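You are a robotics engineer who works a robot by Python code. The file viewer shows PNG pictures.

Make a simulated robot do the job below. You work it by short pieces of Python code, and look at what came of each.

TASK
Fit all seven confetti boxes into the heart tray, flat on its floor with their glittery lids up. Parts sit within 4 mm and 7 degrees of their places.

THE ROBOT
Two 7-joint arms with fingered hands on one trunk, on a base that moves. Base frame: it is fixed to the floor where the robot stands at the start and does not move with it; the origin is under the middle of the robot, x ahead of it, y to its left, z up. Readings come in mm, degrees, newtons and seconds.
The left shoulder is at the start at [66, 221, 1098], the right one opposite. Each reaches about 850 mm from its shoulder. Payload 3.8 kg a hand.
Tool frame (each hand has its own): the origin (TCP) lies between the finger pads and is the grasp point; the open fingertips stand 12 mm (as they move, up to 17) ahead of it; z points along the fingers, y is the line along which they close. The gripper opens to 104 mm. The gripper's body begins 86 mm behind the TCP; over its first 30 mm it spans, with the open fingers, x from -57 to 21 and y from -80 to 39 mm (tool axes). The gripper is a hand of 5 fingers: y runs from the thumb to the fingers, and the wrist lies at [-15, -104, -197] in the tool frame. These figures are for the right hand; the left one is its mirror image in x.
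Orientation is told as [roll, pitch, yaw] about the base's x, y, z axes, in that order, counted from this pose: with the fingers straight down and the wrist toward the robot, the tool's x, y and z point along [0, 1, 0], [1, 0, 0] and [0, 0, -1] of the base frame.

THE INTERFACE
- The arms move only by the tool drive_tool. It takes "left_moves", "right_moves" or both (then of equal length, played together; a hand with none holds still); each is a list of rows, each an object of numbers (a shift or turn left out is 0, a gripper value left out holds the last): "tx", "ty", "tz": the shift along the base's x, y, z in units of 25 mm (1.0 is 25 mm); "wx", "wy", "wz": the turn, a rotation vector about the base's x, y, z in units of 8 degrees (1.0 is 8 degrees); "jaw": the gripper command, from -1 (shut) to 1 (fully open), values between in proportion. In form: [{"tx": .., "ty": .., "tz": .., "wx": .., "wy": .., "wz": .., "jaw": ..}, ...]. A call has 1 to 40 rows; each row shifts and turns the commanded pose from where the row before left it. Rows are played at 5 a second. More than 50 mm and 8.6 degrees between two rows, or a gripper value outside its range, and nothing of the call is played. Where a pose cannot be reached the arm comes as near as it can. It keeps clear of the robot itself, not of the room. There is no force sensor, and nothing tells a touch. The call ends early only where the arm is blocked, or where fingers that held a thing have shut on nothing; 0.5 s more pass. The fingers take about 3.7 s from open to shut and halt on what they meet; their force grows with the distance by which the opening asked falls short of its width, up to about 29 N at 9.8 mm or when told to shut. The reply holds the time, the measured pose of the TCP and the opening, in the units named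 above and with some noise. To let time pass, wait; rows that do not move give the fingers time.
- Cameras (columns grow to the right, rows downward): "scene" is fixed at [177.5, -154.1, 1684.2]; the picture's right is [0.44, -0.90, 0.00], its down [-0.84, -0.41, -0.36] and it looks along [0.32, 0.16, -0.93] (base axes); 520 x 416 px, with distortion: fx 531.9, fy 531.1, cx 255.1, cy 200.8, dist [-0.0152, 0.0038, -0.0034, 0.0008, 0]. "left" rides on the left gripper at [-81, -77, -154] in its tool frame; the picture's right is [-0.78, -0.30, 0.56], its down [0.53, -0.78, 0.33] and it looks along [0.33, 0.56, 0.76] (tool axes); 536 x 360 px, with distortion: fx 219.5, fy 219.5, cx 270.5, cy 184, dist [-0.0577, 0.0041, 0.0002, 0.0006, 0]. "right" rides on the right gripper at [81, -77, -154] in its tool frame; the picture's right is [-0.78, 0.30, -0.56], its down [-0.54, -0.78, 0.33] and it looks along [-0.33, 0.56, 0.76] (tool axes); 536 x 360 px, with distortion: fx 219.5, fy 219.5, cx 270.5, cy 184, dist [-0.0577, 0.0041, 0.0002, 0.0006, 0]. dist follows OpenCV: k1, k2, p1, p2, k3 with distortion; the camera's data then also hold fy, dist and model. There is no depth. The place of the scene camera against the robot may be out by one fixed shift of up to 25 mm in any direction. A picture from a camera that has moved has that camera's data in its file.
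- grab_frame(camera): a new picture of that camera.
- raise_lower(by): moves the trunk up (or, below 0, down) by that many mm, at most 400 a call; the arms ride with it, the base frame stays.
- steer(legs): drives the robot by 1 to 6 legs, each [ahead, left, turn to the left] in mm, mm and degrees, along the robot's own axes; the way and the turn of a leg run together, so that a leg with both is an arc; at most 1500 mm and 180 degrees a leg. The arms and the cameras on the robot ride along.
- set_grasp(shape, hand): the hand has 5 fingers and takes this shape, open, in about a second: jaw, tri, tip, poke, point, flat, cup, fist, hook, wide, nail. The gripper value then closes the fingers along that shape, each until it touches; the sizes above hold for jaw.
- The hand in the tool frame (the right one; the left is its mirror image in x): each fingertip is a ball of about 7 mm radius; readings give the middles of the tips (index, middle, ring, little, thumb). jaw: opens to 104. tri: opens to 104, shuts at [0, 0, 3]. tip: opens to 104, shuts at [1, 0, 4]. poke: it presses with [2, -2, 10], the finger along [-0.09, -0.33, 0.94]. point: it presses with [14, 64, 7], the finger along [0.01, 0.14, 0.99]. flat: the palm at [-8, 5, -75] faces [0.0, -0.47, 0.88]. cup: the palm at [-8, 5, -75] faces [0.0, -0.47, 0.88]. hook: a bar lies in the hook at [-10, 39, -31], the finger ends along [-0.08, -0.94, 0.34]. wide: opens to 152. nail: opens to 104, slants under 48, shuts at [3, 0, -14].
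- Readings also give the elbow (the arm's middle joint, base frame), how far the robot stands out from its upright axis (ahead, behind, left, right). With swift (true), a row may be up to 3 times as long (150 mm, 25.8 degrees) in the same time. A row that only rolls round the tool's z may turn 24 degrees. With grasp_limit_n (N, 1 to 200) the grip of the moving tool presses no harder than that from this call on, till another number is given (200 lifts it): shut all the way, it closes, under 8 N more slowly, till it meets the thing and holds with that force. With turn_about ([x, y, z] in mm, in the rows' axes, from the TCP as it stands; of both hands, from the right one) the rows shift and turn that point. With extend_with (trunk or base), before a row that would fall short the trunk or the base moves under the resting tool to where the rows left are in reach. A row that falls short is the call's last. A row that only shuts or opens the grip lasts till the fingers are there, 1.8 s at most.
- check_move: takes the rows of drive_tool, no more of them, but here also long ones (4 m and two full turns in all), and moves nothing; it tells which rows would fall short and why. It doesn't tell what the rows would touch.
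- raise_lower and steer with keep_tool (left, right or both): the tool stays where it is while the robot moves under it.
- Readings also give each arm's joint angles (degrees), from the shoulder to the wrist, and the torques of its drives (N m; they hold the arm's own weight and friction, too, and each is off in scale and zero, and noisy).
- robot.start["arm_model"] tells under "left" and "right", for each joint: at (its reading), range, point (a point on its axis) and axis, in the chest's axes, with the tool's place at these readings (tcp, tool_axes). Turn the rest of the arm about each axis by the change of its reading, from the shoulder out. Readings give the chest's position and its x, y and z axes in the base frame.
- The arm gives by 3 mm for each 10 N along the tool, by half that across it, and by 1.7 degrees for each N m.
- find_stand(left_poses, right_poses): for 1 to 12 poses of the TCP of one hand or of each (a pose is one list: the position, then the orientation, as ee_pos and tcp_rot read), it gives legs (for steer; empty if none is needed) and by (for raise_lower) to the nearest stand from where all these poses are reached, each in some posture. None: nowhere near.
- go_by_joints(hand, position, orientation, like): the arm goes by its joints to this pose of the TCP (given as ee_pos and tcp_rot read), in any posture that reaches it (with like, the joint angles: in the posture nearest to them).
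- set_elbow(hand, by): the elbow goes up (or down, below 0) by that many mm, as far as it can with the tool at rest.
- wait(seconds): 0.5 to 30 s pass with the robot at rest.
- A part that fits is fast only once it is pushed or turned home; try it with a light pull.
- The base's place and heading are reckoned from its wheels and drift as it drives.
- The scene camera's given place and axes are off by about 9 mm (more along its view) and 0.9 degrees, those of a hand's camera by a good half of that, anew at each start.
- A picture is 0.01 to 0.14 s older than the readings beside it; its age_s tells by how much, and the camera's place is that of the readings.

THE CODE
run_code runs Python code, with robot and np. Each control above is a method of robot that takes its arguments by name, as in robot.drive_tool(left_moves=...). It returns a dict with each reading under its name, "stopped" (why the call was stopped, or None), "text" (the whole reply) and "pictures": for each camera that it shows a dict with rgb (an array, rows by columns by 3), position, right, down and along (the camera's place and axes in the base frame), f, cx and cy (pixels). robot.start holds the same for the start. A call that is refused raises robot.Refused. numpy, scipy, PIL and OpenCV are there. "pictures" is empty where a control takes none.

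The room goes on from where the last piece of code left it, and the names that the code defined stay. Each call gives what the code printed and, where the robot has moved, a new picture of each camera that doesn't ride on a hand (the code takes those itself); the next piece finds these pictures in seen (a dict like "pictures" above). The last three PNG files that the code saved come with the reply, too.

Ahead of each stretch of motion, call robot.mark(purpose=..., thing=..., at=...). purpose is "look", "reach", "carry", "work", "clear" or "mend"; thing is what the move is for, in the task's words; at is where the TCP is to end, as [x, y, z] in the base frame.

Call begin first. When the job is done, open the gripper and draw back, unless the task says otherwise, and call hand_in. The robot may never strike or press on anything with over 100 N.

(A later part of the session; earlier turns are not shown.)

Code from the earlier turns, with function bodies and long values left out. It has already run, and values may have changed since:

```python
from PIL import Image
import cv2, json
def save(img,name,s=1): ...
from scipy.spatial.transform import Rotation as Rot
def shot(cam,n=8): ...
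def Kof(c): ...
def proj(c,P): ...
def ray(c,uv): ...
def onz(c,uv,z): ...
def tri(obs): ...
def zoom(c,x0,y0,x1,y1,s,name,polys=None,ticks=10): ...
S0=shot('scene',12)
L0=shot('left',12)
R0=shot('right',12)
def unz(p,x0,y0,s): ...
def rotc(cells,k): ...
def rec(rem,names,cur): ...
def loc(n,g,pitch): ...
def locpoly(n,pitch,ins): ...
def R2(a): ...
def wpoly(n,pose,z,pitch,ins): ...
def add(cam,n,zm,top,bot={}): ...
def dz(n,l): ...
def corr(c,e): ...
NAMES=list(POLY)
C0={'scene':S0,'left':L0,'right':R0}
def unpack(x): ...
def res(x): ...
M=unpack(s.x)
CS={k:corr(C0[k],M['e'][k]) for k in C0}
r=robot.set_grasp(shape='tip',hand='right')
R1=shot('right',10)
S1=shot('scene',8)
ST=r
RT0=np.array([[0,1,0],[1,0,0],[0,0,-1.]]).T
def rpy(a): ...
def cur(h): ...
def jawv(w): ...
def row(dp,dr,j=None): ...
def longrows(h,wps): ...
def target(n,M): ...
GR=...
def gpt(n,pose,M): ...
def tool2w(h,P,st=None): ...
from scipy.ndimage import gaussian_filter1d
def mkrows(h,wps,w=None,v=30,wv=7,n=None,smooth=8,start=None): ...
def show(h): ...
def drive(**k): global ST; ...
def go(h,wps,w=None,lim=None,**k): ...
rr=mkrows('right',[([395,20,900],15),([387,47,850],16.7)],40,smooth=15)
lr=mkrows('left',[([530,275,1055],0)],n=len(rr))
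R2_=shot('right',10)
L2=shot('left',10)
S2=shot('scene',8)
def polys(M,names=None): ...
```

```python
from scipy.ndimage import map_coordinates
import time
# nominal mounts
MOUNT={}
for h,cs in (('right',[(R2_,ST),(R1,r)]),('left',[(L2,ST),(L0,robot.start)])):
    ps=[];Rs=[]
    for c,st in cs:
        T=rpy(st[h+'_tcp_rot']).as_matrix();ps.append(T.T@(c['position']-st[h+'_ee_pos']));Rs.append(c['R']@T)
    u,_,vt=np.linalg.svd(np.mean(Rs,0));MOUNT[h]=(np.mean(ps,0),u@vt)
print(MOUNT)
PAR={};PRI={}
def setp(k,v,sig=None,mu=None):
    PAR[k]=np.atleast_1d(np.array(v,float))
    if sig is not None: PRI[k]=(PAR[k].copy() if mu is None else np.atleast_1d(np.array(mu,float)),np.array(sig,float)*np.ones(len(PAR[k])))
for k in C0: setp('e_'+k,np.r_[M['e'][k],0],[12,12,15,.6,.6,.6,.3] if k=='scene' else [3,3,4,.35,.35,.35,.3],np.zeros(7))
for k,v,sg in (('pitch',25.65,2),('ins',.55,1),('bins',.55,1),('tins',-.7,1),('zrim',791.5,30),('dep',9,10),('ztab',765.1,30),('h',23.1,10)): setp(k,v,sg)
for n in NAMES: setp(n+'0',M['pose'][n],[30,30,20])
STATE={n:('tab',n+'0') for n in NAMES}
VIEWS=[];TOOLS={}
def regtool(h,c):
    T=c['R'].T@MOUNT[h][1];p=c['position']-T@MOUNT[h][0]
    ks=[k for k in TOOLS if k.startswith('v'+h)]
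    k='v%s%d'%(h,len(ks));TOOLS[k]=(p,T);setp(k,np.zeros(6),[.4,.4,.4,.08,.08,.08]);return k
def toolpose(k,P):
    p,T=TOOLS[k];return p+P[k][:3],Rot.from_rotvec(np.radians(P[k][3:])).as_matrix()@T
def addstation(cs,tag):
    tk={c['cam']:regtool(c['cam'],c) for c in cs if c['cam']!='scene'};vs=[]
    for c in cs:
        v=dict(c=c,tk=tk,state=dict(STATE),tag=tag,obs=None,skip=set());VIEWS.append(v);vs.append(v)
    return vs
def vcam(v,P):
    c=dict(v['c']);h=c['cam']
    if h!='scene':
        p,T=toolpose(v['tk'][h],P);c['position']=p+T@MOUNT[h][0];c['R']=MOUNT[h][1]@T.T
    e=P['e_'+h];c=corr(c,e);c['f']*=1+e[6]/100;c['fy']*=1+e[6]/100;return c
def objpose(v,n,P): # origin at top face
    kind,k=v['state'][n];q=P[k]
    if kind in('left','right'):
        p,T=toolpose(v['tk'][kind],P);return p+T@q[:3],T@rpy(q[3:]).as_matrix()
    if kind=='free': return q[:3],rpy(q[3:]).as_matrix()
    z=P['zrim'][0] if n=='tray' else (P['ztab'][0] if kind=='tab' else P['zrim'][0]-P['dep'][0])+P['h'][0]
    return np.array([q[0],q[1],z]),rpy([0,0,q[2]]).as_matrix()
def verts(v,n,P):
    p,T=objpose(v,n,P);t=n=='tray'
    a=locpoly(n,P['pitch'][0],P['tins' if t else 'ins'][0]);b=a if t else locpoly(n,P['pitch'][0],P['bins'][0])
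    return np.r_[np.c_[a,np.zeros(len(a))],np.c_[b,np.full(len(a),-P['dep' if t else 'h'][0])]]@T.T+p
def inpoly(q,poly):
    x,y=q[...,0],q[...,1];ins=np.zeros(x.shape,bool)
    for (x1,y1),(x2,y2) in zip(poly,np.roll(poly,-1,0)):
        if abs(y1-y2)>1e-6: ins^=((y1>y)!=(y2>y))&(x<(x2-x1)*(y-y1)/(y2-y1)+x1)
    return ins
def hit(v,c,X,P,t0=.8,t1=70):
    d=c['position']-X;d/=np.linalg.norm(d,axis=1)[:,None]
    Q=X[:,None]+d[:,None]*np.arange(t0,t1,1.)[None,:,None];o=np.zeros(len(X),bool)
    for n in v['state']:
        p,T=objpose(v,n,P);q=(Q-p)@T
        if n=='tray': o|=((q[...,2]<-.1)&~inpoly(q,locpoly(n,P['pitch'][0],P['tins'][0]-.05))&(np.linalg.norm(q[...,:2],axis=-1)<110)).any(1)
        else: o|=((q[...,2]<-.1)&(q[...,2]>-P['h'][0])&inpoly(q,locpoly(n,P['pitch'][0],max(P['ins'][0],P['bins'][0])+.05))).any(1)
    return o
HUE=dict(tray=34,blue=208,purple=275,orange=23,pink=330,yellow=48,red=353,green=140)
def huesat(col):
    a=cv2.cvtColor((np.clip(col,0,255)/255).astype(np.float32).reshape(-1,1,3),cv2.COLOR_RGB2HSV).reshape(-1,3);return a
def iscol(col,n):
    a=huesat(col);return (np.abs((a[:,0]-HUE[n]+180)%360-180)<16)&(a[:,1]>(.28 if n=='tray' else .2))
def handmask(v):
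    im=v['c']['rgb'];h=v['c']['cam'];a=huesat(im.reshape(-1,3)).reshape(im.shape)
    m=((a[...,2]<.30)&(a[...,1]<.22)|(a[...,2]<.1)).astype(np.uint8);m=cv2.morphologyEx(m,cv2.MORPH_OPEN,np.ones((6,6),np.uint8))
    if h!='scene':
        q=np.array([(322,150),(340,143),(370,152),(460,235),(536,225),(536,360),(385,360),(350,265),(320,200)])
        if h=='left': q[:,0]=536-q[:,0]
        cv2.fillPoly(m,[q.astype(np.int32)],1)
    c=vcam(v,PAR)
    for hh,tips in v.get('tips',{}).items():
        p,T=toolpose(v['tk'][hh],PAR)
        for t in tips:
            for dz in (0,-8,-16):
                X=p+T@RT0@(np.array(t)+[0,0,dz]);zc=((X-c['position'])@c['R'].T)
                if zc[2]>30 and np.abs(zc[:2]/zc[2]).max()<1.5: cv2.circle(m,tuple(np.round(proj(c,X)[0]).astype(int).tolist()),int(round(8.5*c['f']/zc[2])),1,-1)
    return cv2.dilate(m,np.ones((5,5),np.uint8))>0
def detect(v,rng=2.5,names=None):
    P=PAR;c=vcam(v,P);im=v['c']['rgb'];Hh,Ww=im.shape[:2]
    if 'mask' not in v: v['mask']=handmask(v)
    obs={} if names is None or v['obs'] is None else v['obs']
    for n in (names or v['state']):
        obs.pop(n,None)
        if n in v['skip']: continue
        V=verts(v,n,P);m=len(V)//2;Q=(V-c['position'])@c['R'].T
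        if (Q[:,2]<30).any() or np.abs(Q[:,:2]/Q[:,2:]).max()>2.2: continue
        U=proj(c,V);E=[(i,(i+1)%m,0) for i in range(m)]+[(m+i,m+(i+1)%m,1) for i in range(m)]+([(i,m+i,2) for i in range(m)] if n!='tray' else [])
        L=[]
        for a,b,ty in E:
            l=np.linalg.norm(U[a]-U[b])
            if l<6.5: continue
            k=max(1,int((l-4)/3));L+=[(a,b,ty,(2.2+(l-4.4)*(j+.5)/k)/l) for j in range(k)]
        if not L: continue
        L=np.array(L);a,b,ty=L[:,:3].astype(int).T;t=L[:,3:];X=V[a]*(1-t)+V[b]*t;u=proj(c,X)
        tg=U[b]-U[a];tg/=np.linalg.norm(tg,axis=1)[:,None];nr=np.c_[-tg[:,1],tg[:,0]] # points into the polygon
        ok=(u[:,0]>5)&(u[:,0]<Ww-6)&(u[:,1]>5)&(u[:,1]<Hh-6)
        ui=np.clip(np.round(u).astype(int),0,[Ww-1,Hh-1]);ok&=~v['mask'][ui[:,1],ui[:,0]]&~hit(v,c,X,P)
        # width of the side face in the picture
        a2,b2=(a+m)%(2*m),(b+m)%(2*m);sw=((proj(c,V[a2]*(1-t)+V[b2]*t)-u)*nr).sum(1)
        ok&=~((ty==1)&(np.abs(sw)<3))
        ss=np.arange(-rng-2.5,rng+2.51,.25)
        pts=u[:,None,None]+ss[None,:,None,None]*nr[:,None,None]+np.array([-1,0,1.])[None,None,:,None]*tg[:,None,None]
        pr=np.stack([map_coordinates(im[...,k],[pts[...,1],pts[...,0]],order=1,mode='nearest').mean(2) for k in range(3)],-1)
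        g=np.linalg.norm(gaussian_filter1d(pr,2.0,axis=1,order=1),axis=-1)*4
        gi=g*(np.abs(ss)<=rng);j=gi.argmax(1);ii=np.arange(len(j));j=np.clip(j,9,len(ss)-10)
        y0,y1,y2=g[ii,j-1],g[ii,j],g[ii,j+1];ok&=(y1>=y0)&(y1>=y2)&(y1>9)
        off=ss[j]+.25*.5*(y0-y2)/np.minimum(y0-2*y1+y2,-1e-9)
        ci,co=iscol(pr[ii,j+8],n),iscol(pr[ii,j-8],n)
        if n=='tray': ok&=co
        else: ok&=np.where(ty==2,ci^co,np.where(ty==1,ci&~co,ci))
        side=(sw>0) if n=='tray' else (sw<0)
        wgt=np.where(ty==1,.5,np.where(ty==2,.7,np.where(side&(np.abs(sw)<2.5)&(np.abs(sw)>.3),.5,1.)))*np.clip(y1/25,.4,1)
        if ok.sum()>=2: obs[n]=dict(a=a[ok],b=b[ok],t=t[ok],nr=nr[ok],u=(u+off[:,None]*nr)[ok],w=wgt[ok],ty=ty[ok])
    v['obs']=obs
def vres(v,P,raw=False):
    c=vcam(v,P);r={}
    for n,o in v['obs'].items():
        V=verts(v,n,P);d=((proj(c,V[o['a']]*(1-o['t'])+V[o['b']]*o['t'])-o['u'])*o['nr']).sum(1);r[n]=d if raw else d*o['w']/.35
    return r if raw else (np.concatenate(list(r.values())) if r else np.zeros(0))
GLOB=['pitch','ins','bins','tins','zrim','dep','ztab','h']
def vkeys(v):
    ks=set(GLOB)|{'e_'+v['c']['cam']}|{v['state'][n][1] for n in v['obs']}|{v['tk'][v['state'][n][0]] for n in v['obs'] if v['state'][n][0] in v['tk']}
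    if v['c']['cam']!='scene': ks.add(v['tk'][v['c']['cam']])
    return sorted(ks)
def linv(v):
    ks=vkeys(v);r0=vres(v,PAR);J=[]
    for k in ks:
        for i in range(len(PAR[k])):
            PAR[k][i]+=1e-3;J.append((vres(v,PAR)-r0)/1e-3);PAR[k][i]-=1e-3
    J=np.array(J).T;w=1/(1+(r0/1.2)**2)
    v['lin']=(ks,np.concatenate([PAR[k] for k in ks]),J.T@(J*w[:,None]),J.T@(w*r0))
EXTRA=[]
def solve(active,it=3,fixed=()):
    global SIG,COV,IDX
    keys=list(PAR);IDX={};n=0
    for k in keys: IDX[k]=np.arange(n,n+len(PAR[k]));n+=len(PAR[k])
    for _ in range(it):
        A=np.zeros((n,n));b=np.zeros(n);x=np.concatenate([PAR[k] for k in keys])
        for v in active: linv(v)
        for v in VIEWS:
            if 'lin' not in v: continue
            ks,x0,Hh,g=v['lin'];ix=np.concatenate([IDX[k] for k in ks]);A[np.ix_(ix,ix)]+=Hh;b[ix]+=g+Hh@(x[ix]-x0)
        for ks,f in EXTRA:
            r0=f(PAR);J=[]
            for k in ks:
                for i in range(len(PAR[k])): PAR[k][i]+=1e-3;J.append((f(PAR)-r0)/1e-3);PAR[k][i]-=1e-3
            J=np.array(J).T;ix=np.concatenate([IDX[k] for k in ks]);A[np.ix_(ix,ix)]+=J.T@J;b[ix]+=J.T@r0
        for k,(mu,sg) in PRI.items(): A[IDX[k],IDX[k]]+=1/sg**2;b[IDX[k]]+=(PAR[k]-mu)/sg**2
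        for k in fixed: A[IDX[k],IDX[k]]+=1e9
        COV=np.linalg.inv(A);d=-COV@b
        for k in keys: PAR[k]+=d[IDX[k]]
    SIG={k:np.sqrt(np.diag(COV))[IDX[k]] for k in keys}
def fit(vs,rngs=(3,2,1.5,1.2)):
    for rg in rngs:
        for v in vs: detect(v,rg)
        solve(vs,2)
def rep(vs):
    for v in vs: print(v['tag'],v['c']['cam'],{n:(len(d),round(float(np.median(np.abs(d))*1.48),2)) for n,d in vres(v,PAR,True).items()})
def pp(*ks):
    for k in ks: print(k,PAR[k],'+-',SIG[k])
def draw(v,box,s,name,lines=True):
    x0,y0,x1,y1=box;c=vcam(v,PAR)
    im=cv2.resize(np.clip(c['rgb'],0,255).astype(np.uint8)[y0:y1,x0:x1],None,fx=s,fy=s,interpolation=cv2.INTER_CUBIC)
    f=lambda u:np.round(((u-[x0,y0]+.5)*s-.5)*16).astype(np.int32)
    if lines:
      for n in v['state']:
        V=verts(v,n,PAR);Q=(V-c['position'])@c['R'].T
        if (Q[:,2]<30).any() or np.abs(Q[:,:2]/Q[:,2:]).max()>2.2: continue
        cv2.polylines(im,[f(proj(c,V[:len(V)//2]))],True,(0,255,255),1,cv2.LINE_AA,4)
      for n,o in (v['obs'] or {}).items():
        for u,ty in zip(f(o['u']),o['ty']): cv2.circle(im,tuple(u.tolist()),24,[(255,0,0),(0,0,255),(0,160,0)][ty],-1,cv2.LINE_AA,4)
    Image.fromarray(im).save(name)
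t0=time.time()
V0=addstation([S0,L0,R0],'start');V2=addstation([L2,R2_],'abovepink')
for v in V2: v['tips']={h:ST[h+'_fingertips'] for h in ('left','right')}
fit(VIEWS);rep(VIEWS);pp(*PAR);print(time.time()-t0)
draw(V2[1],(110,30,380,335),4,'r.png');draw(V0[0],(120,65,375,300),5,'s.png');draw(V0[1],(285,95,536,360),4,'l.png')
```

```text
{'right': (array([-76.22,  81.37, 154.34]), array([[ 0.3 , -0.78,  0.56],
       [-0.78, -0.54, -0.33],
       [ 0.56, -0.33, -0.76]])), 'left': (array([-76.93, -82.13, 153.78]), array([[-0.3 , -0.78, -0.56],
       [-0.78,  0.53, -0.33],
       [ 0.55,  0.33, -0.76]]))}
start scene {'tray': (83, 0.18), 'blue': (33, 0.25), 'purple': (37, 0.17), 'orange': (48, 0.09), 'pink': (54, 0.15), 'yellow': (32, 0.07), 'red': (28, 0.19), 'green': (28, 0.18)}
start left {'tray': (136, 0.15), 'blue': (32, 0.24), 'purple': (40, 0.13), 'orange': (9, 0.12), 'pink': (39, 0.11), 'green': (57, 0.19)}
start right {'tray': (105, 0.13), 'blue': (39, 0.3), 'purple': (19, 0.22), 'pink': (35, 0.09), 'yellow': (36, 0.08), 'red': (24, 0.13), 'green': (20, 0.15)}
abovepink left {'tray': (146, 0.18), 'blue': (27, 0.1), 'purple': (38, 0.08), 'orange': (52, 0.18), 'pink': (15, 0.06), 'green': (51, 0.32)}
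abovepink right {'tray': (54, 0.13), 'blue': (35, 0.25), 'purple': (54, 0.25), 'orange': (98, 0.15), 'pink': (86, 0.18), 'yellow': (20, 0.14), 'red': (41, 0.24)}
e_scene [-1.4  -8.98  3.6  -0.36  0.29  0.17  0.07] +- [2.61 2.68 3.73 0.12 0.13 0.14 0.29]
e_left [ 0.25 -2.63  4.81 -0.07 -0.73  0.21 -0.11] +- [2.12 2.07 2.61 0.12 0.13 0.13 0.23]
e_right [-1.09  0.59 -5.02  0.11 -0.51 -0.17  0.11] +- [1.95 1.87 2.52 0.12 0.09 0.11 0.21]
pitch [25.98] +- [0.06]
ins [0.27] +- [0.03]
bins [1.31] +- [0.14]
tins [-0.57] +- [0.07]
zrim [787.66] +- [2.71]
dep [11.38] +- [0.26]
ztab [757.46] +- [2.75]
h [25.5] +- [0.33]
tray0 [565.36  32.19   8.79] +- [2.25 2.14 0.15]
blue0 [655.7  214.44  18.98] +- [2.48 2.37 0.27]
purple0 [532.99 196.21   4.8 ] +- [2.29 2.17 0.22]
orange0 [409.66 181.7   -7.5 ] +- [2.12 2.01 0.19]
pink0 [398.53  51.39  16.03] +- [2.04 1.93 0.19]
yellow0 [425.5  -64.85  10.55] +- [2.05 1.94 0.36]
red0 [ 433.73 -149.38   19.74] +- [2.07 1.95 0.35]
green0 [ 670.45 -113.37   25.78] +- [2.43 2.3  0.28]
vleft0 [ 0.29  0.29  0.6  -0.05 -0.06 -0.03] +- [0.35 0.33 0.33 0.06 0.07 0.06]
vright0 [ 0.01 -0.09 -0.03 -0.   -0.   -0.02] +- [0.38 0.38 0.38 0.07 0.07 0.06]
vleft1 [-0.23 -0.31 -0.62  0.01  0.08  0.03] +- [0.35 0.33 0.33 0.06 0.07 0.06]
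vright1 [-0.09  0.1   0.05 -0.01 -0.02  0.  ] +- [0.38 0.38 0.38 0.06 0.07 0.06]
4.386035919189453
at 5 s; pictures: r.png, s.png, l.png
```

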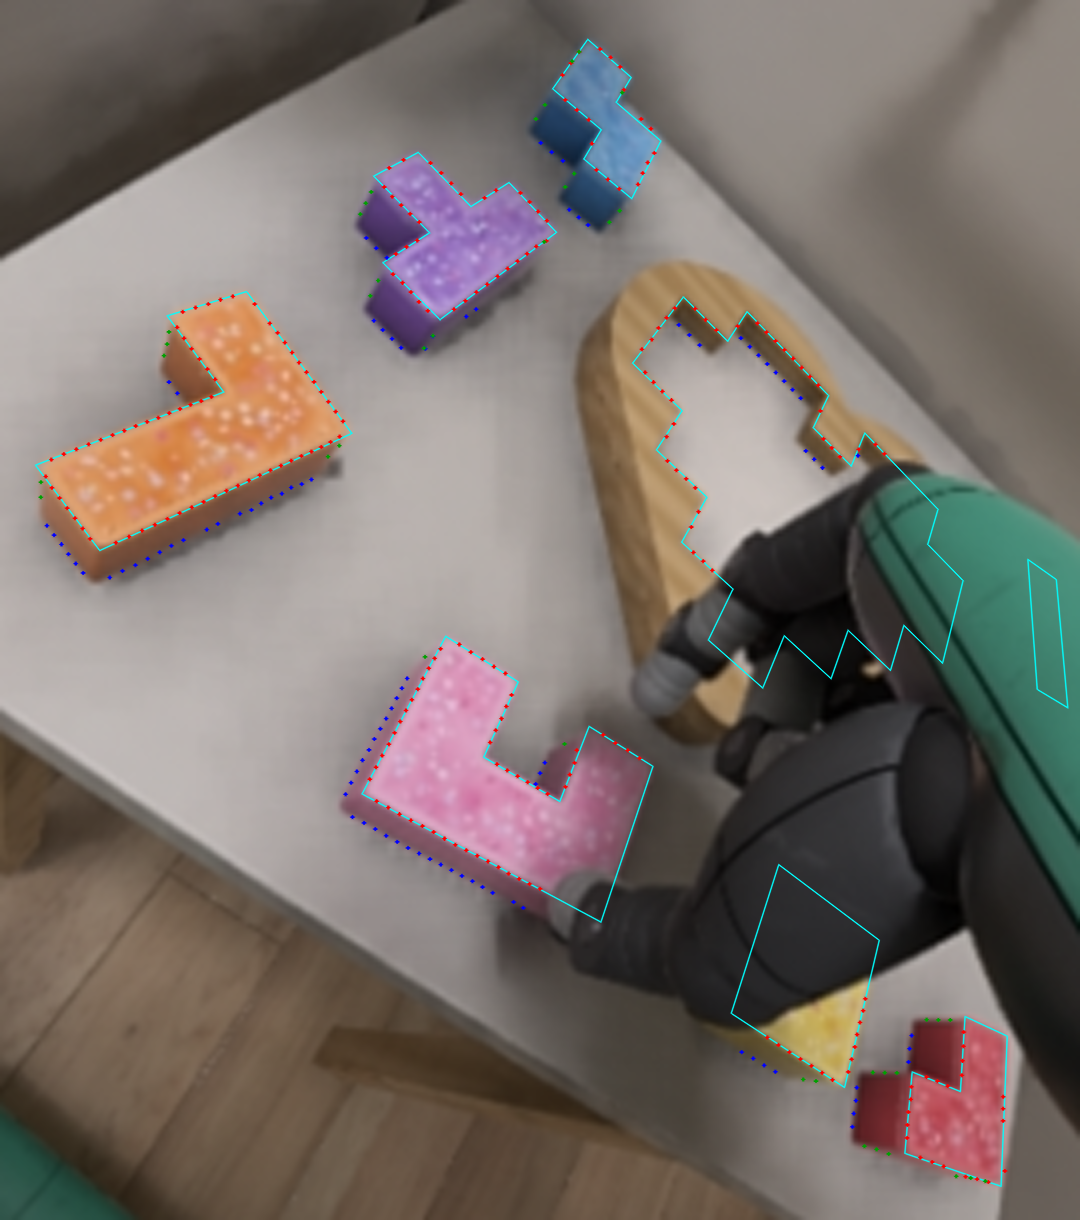

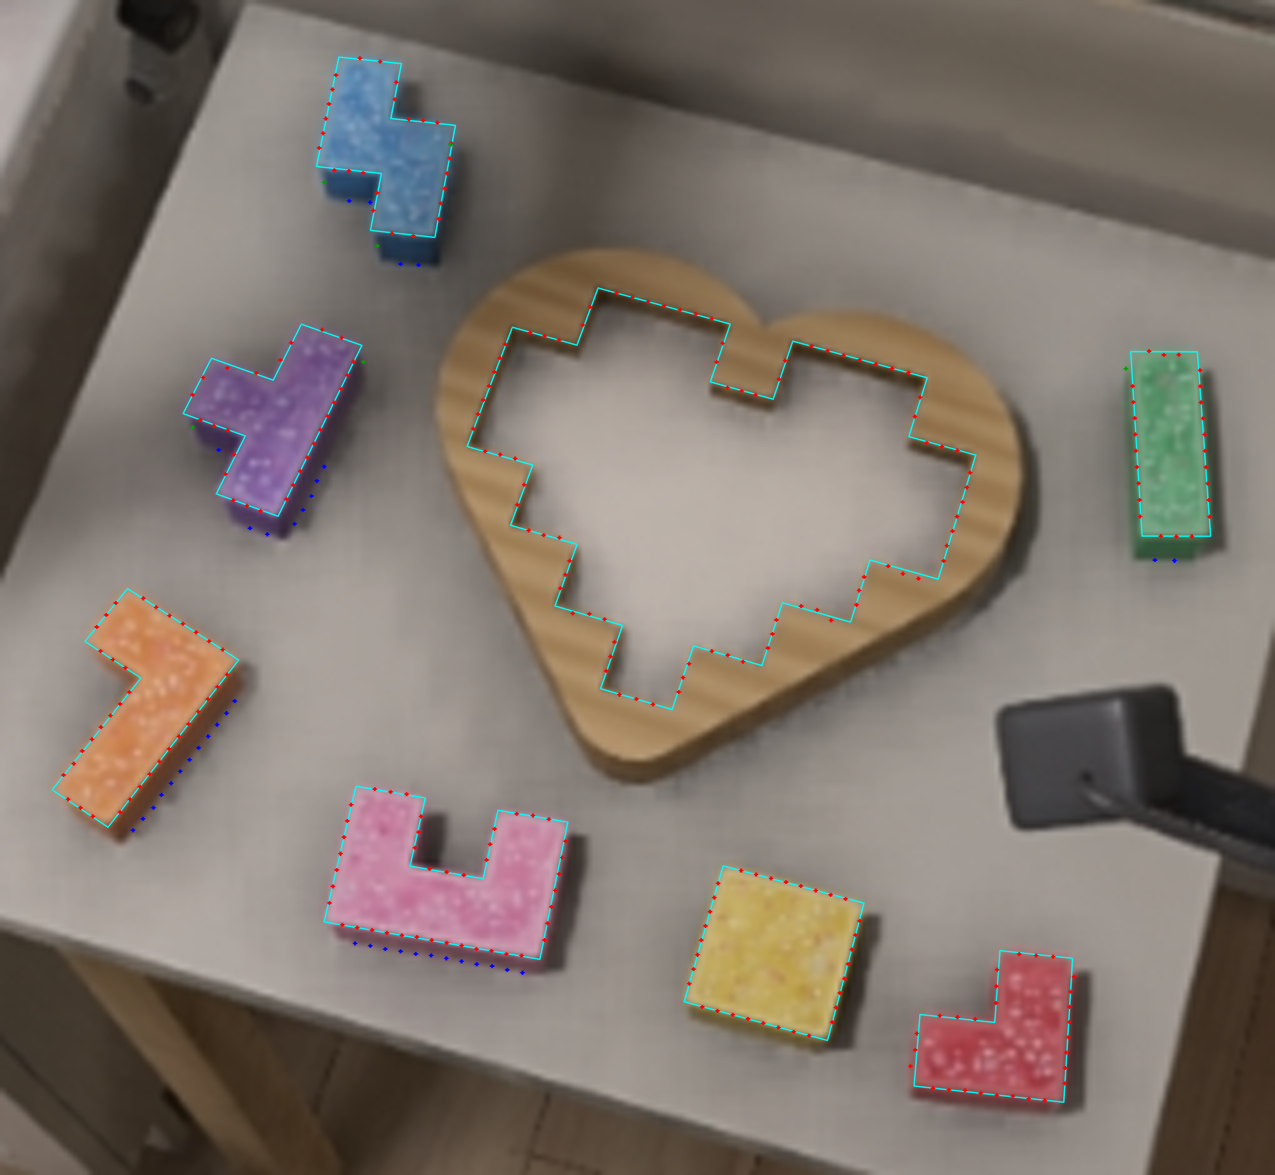

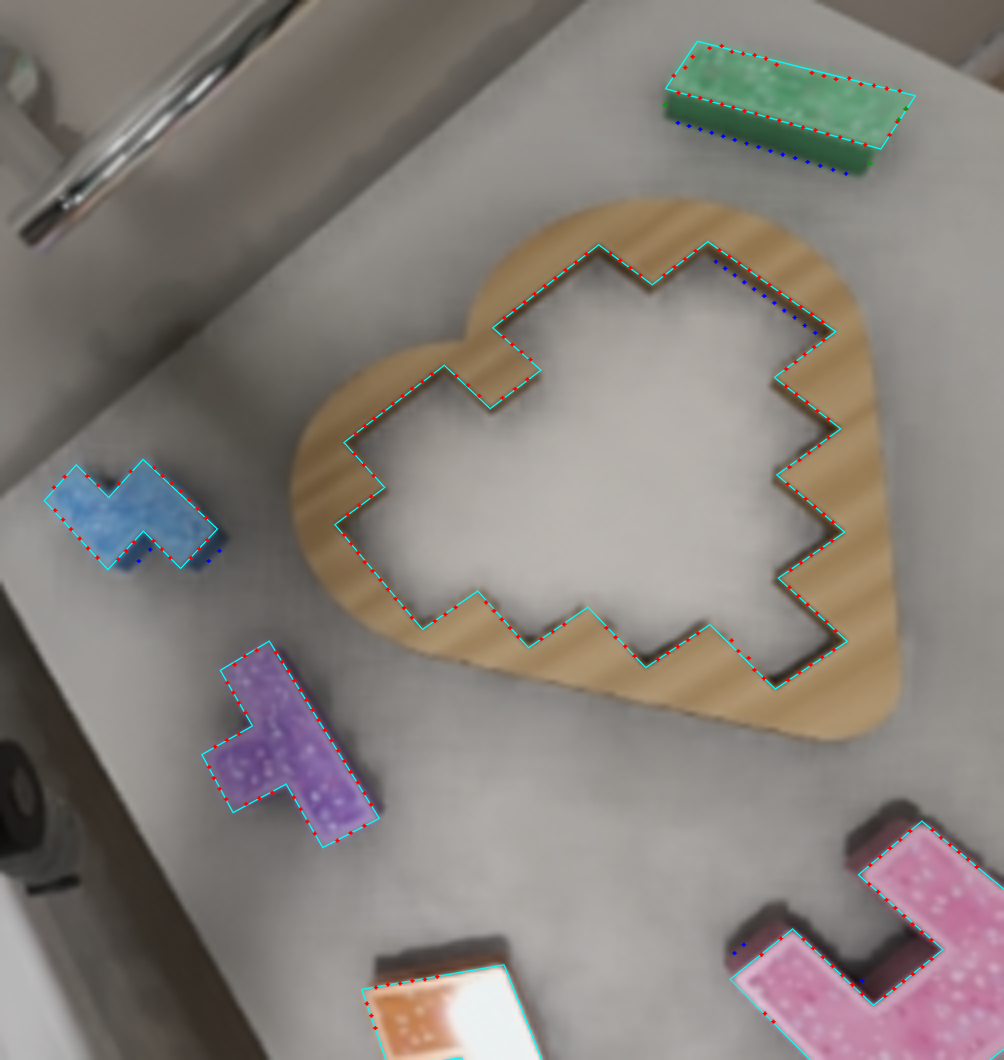

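```python
def tipview(v,h,t,s=12,half=20):
    c=vcam(v,PAR);p,T=toolpose(v['tk'][h],PAR);X=p+T@RT0@np.array(t);u=proj(c,X)[0]
    x0,y0=max(int(u[0])-half,0),max(int(u[1])-half,0)
    im=np.clip(255*(c['rgb'][y0:y0+2*half,x0:x0+2*half]/255)**.7,0,255).astype(np.uint8);im=cv2.resize(im,None,fx=s,fy=s,interpolation=cv2.INTER_CUBIC)
    d=X-c['position'];d/=np.linalg.norm(d);a=np.cross(d,[0,0,1]);a/=np.linalg.norm(a);b=np.cross(d,a)
    for th in np.arange(0,6.28,.2):
        q=(proj(c,X+7*(a*np.cos(th)+b*np.sin(th)))[0]-[x0,y0]+.5)*s-.5;cv2.circle(im,(int(q[0]),int(q[1])),1,(255,255,0),-1)
    cv2.putText(im,'%s %s %d,%d'%(v['c']['cam'],h,x0,y0),(4,14),0,.5,(255,0,0),1);return im
vR1=dict(V0[2]);vR1['c']=R1;vS1=dict(V0[0]);vS1['c']=S1;vS2=dict(V2[0]);vS2['c']=S2
f0=robot.start;f1=r;f2=ST
a=np.hstack([tipview(vR1,'right',f1['right_fingertips'][0]),tipview(V2[1],'right',f2['right_fingertips'][0]),tipview(V0[1],'left',f0['left_fingertips'][0])])
b=np.hstack([tipview(vR1,'right',f1['right_fingertips'][4]),tipview(V2[1],'right',f2['right_fingertips'][4]),tipview(V0[1],'left',f0['left_fingertips'][4])])
Image.fromarray(np.vstack([a,b])).save('r.png')
a=np.hstack([tipview(vS1,'right',f1['right_fingertips'][4]),tipview(vS1,'left',f1['left_fingertips'][0]),tipview(vS1,'left',f0['left_fingertips'][4])])
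b=np.hstack([tipview(V2[0],'left',f2['left_fingertips'][4]),tipview(vS2,'left',f2['left_fingertips'][0]),tipview(vS2,'left',f2['left_fingertips'][4])])
Image.fromarray(np.vstack([a,b])).save('s.png')
```

```text
at 5 s; pictures: r.png, s.png
```

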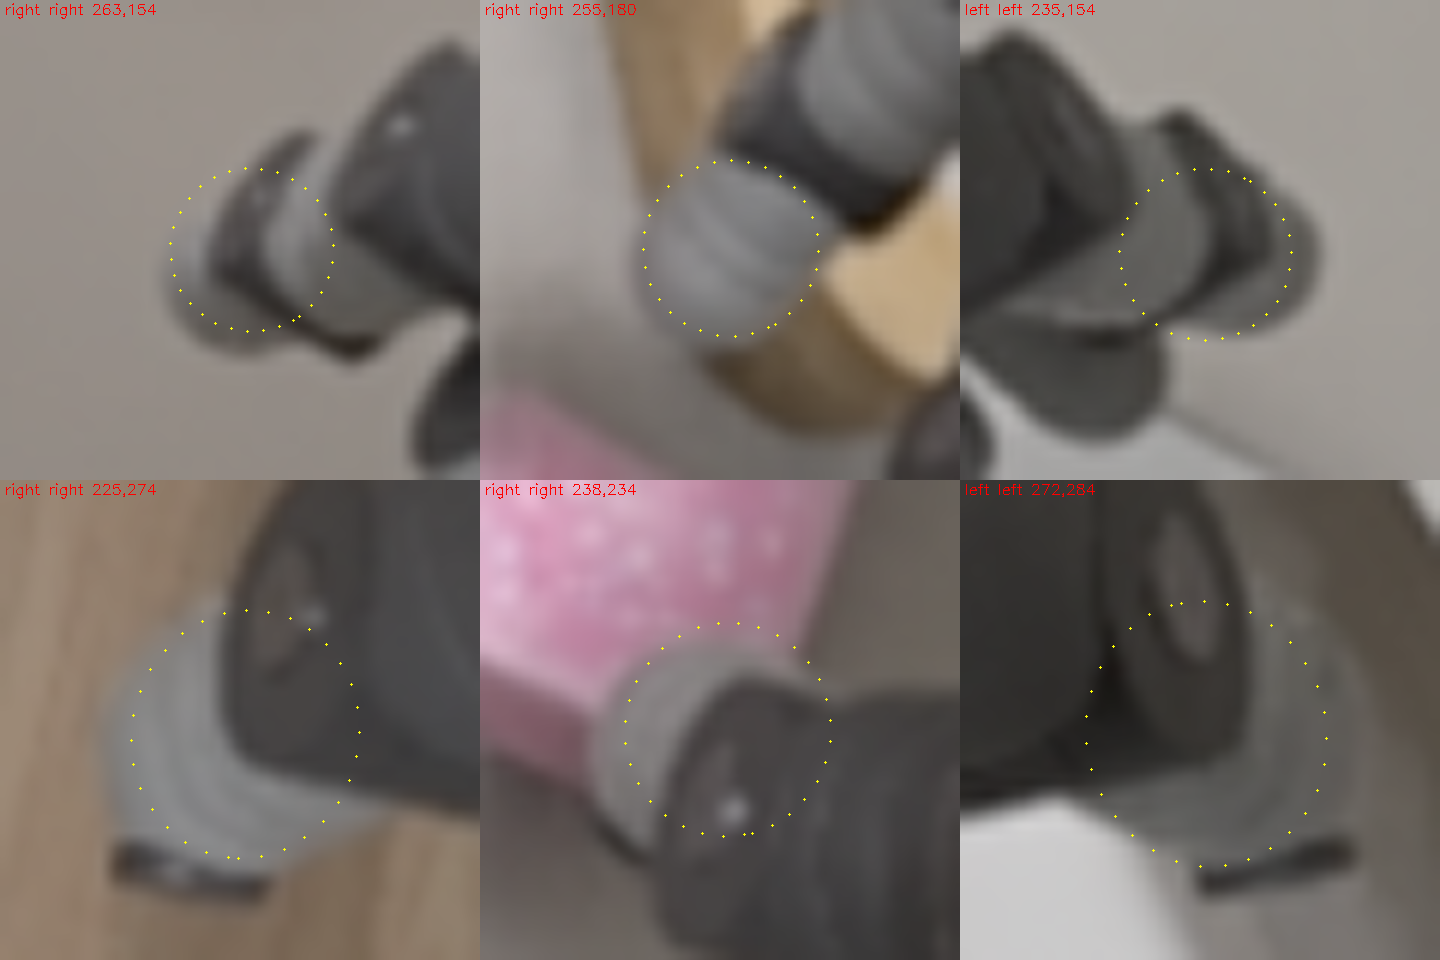

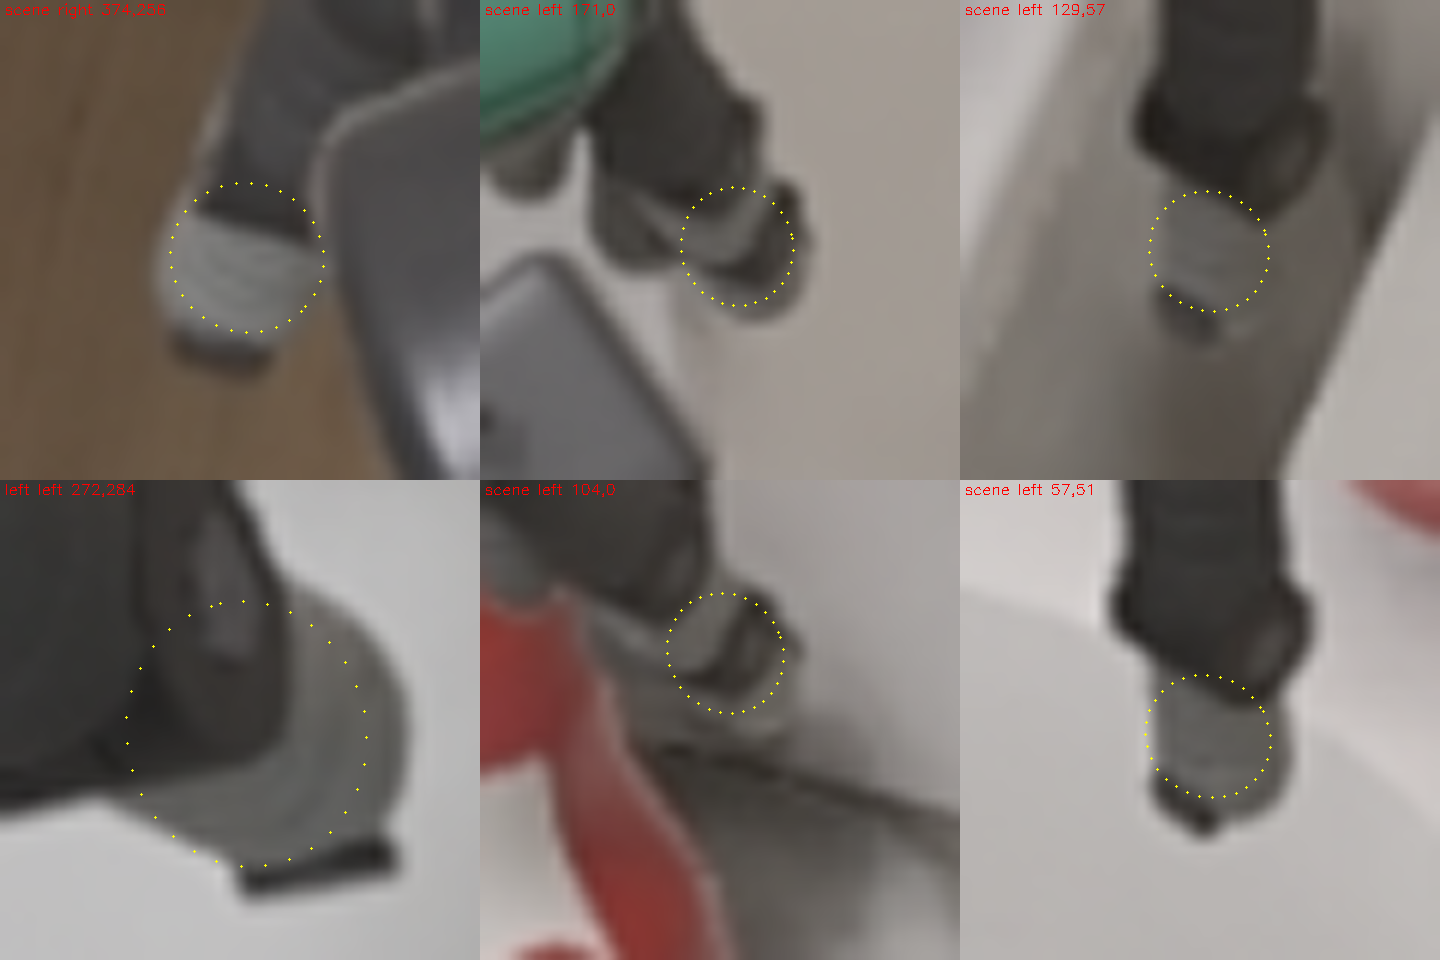

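```python
def addtip(v,h,t,uv,sig=.8):
    ks=sorted({'e_'+v['c']['cam'],v['tk'][h]}|({v['tk'][v['c']['cam']]} if v['c']['cam']!='scene' else set()))
    def f(P):
        p,T=toolpose(v['tk'][h],P);return (proj(vcam(v,P),p+T@RT0@np.array(t))[0]-uv)/sig
    EXTRA.append((ks,f))
addtip(vR1,'right',f1['right_fingertips'][0],(282.8,176.2));addtip(V2[1],'right',f2['right_fingertips'][0],(274.5,201.5))
addtip(V0[1],'left',f0['left_fingertips'][0],(257.6,174.6));addtip(vR1,'right',f1['right_fingertips'][4],(243.5,294.6),1.2)
addtip(V2[1],'right',f2['right_fingertips'][4],(256.1,257.1),1.2);addtip(V2[0],'left',f2['left_fingertips'][4],(294.6,303.7),1.2)
addtip(vS1,'right',f1['right_fingertips'][4],(393.5,277.9));addtip(vS1,'left',f1['left_fingertips'][0],(193.2,21.4))
addtip(vS2,'left',f2['left_fingertips'][4],(78.4,73.5));addtip(vS2,'left',f2['left_fingertips'][0],(125.4,15.8))
for k in TOOLS: PRI[k]=(np.zeros(6),np.array([.6,.6,.6,.1,.1,.1]))
fit(VIEWS,(1.5,1.2));rep(VIEWS);pp(*PAR);print([f(PAR) for k,f in EXTRA])
# try edges in linear light
import inspect
_mc=map_coordinates;_gf=gaussian_filter1d
GAM=1.0
def gaussian_filter1d(a,s,axis=-1,order=0):
    if order==1 and GAM!=1: a=150*(np.maximum(a,0)/150)**GAM/GAM*1.3
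    return _gf(a,s,axis=axis,order=order)
for GAM in (1.0,1.6,2.2):
    fit(VIEWS,(1.5,1.2));print(GAM,[round(float(np.median(np.abs(np.concatenate(list(vres(v,PAR,True).values()))))*1.48),3) for v in VIEWS],{k:round(PAR[k][0],2) for k in GLOB},PAR['tray0'],PAR['pink0'])
```

```text
start scene {'tray': (83, 0.17), 'blue': (33, 0.25), 'purple': (37, 0.16), 'orange': (48, 0.09), 'pink': (54, 0.14), 'yellow': (32, 0.07), 'red': (28, 0.2), 'green': (28, 0.18)}
start left {'tray': (136, 0.15), 'blue': (32, 0.25), 'purple': (40, 0.13), 'orange': (9, 0.13), 'pink': (39, 0.11), 'green': (57, 0.18)}
start right {'tray': (105, 0.13), 'blue': (39, 0.27), 'purple': (19, 0.19), 'pink': (35, 0.09), 'yellow': (36, 0.08), 'red': (24, 0.13), 'green': (20, 0.14)}
abovepink left {'tray': (146, 0.18), 'blue': (27, 0.12), 'purple': (38, 0.08), 'orange': (53, 0.17), 'pink': (15, 0.06), 'green': (51, 0.32)}
abovepink right {'tray': (54, 0.13), 'blue': (35, 0.24), 'purple': (54, 0.24), 'orange': (98, 0.15), 'pink': (86, 0.19), 'yellow': (20, 0.14), 'red': (41, 0.23)}
e_scene [ -1.4  -10.39   0.73  -0.37   0.32   0.29   0.12] +- [1.76 1.63 2.74 0.1  0.11 0.1  0.27]
e_left [-1.9  -2.73  3.42 -0.03 -0.68  0.32 -0.09] +- [0.63 0.64 1.11 0.12 0.12 0.11 0.23]
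e_right [ 0.08 -0.75 -6.52  0.04 -0.47 -0.08  0.09] +- [0.5  0.58 1.08 0.11 0.09 0.1  0.2 ]
pitch [26.] +- [0.06]
ins [0.28] +- [0.03]
bins [1.31] +- [0.14]
tins [-0.57] +- [0.07]
zrim [789.74] +- [1.31]
dep [11.38] +- [0.26]
ztab [759.56] +- [1.4]
h [25.5] +- [0.33]
tray0 [565.88  33.26   8.91] +- [0.88 0.51 0.12]
blue0 [655.87 215.82  19.1 ] +- [1.03 0.74 0.25]
purple0 [533.12 197.3    4.92] +- [0.81 0.61 0.2 ]
orange0 [409.75 182.52  -7.37] +- [0.66 0.58 0.16]
pink0 [398.88  52.12  16.14] +- [0.66 0.52 0.17]
yellow0 [426.11 -64.15  10.67] +- [0.76 0.56 0.35]
red0 [ 434.52 -148.72   19.85] +- [0.85 0.66 0.34]
green0 [ 671.36 -112.22   25.9 ] +- [1.21 0.69 0.27]
vleft0 [ 0.46  0.24  0.7  -0.06 -0.05 -0.04] +- [0.47 0.45 0.45 0.08 0.08 0.07]
vright0 [ 0.18  0.01  0.03  0.   -0.02 -0.03] +- [0.54 0.52 0.52 0.08 0.08 0.07]
vleft1 [-0.36 -0.41 -0.76 -0.    0.08  0.03] +- [0.47 0.46 0.46 0.08 0.08 0.07]
vright1 [-0.3   0.14  0.03 -0.02 -0.02 -0.  ] +- [0.47 0.47 0.54 0.08 0.08 0.07]
[array([-0.35, -0.21]), array([-0.2 ,  0.35]), array([-0.12,  0.18]), array([0.16, 0.83]), array([ 0.72, -1.29]), array([ 0.19, -0.2 ]), array([0.23, 0.27]), array([-0.34,  0.09]), array([ 0.07, -0.28]), array([-0.28, -0.33])]
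1.0 [0.135, 0.153, 0.135, 0.172, 0.179] {'pitch': np.float64(26.0), 'ins': np.float64(0.28), 'bins': np.float64(1.31), 'tins': np.float64(-0.57), 'zrim': np.float64(789.74), 'dep': np.float64(11.38), 'ztab': np.float64(759.56), 'h': np.float64(25.5)} [565.88  33.26   8.91] [398.88  52.12  16.14]
1.6 [0.13, 0.125, 0.123, 0.159, 0.142] {'pitch': np.float64(26.0), 'ins': np.float64(0.39), 'bins': np.float64(1.22), 'tins': np.float64(-0.61), 'zrim': np.float64(790.08), 'dep': np.float64(11.96), 'ztab': np.float64(759.52), 'h': np.float64(25.75)} [565.77  33.3    8.93] [398.82  52.15  16.13]
2.2 [0.128, 0.11, 0.107, 0.141, 0.135] {'pitch': np.float64(26.0), 'ins': np.float64(0.49), 'bins': np.float64(1.15), 'tins': np.float64(-0.69), 'zrim': np.float64(790.32), 'dep': np.float64(12.54), 'ztab': np.float64(759.53), 'h': np.float64(25.95)} [565.68  33.4    8.95] [398.73  52.21  16.14]
at 5 s; pictures: none, as the robot has not moved
```

```python
def gpos(n):
    q=PAR[STATE[n][1]];return loc(n,GR[n][0],PAR['pitch'][0])[0]@R2(q[2]).T+q[:2],q[2]
def ZT(): return PAR['ztab'][0]+PAR['h'][0]
def look(cams,tag,n=8):
    vs=addstation([shot(c,n) for c in cams],tag)
    for v in vs: v['tips']={h:[ST[h+'_fingertips'][i] for i in ((0,4) if ST[h+'_shape']=='tip' else range(5))] for h in v['tk']}
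    return vs
g,y=gpos('pink');print(g,y)
go('right',[([*g,ZT()-.8],[0,-2,y])],v=18)
V3=look(['right'],'atpink');fit(V3);rep(V3);pp('pink0','ztab','h',V3[0]['tk']['right']);print(gpos('pink'),ZT())
draw(V3[0],(170,140,360,310),6,'r.png')
```

```text
[388.74  49.32] 16.140912467953502
right t 6.2 [387.3, 48.4, 784.5] [0.2, -1.7, 16.5] w 38.6 idx [0.0, 26.8, 4.3] thumb [0.0, -27.8, 2.5] stopped None chest [26.9, -0.1, 1105.6] [-1.5, -1.7, -0.0]
atpink right {'tray': (73, 0.11), 'blue': (35, 0.18), 'purple': (59, 0.23), 'orange': (102, 0.1), 'pink': (73, 0.2), 'yellow': (26, 0.22), 'red': (5, 0.65), 'green': (11, 0.6)}
pink0 [398.36  51.56  16.2 ] +- [0.61 0.45 0.15]
ztab [760.17] +- [1.08]
h [26.14] +- [0.23]
vright2 [ 0.26  0.68 -0.03  0.02 -0.03  0.03] +- [0.31 0.3  0.34 0.06 0.06 0.05]
(array([388.38,  48.66]), np.float64(16.20376924684877)) 786.3061023265143
at 6 s; pictures: scene, r.png
```

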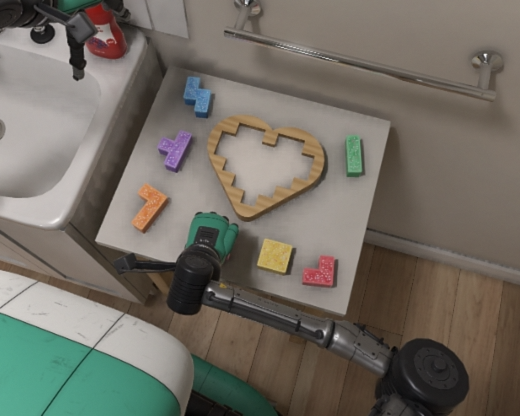

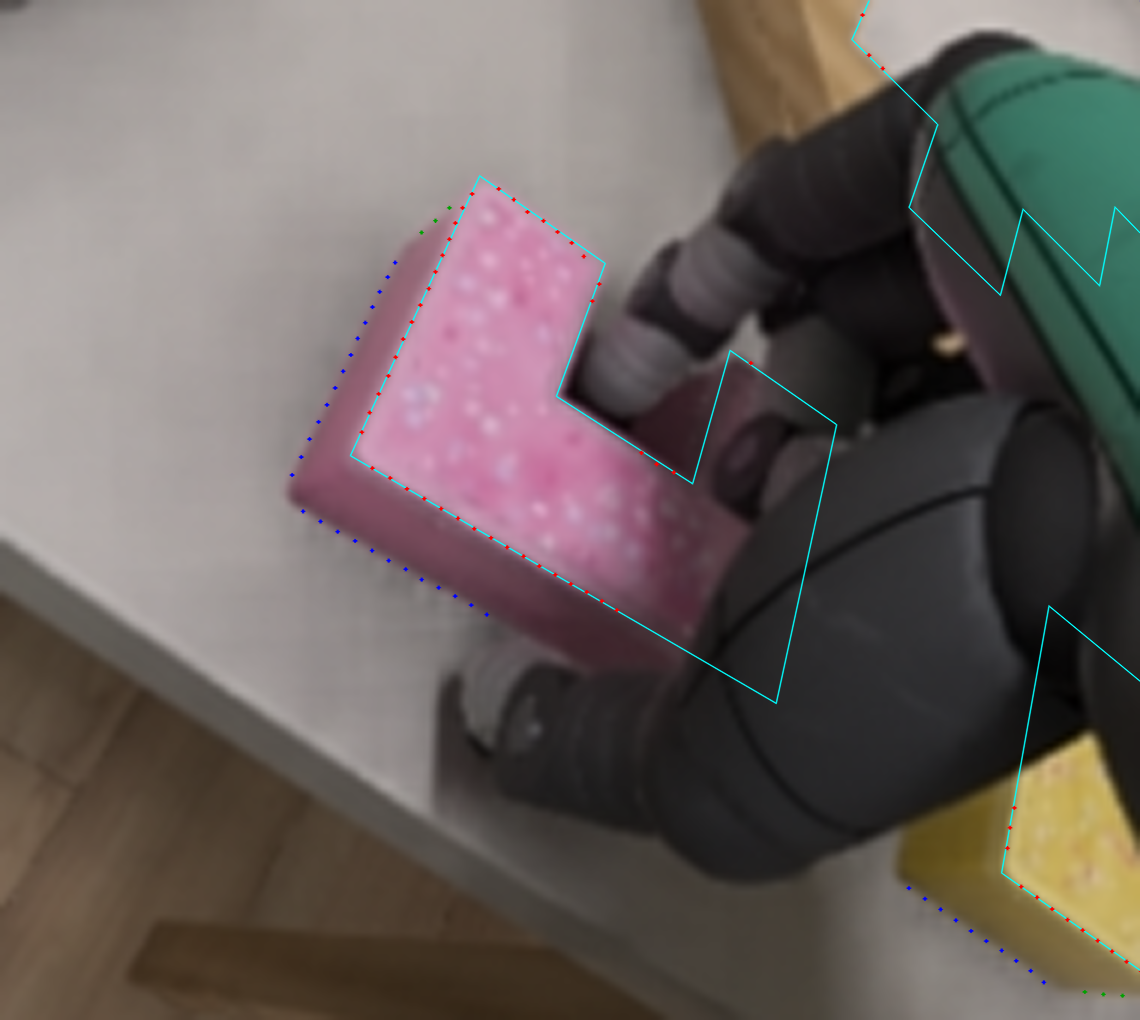

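```python
I3=Rot.identity()
drive(right_moves=[row([.8,0,.8],I3,-1),dict(jaw=-1)],grasp_limit_n=10)
def tohand(n,h,tag='H'):
    # new in-hand pose, started from the present resting pose
    old=dict(STATE);vs=look([h],n+tag);v=vs[0];p0,T0=objpose(v,n,PAR);p,T=toolpose(v['tk'][h],PAR)
    k=n+tag;setp(k,np.r_[T.T@(p0-p),Rot.from_matrix(T.T@T0).as_euler('xyz',degrees=True)],[3,3,1,2,2,3]);STATE[n]=(h,k);v['state']=dict(STATE);return vs
def wp(v,n):
    p,T=objpose(v,n,PAR);return np.r_[p,Rot.from_matrix(T).as_euler('xyz',degrees=True)]
V3[0]['skip']={'green','red'};fit(V3,(1.2,))
V4=tohand('pink','right','G');V4[0]['skip']={'green','red'};fit(V4);rep(V4);pp('pinkG','pink0');print(wp(V4[0],'pink'),ZT())
draw(V4[0],(170,140,360,310),6,'r.png')
```

```text
right t 7.0 [388.8, 50.4, 785.6] [0.2, -1.7, 16.5] w 21.1 idx [0.0, 18.3, 5.0] thumb [-0.2, -18.7, 2.4] stopped None chest [26.9, -0.1, 1105.6] [-1.5, -1.7, -0.0]
pinkG right {'tray': (73, 0.11), 'blue': (37, 0.23), 'purple': (60, 0.25), 'orange': (102, 0.09), 'pink': (66, 0.13), 'yellow': (31, 0.13)}
pinkG [10.28 -0.55  1.09 -0.39  2.14 -0.62] +- [0.52 0.45 0.76 0.4  0.38 0.27]
pink0 [398.32  51.47  16.21] +- [0.54 0.42 0.15]
[398.59  51.76 786.7   -0.22   0.47  15.93] 785.9467291517253
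at 7 s; pictures: scene, r.png
```

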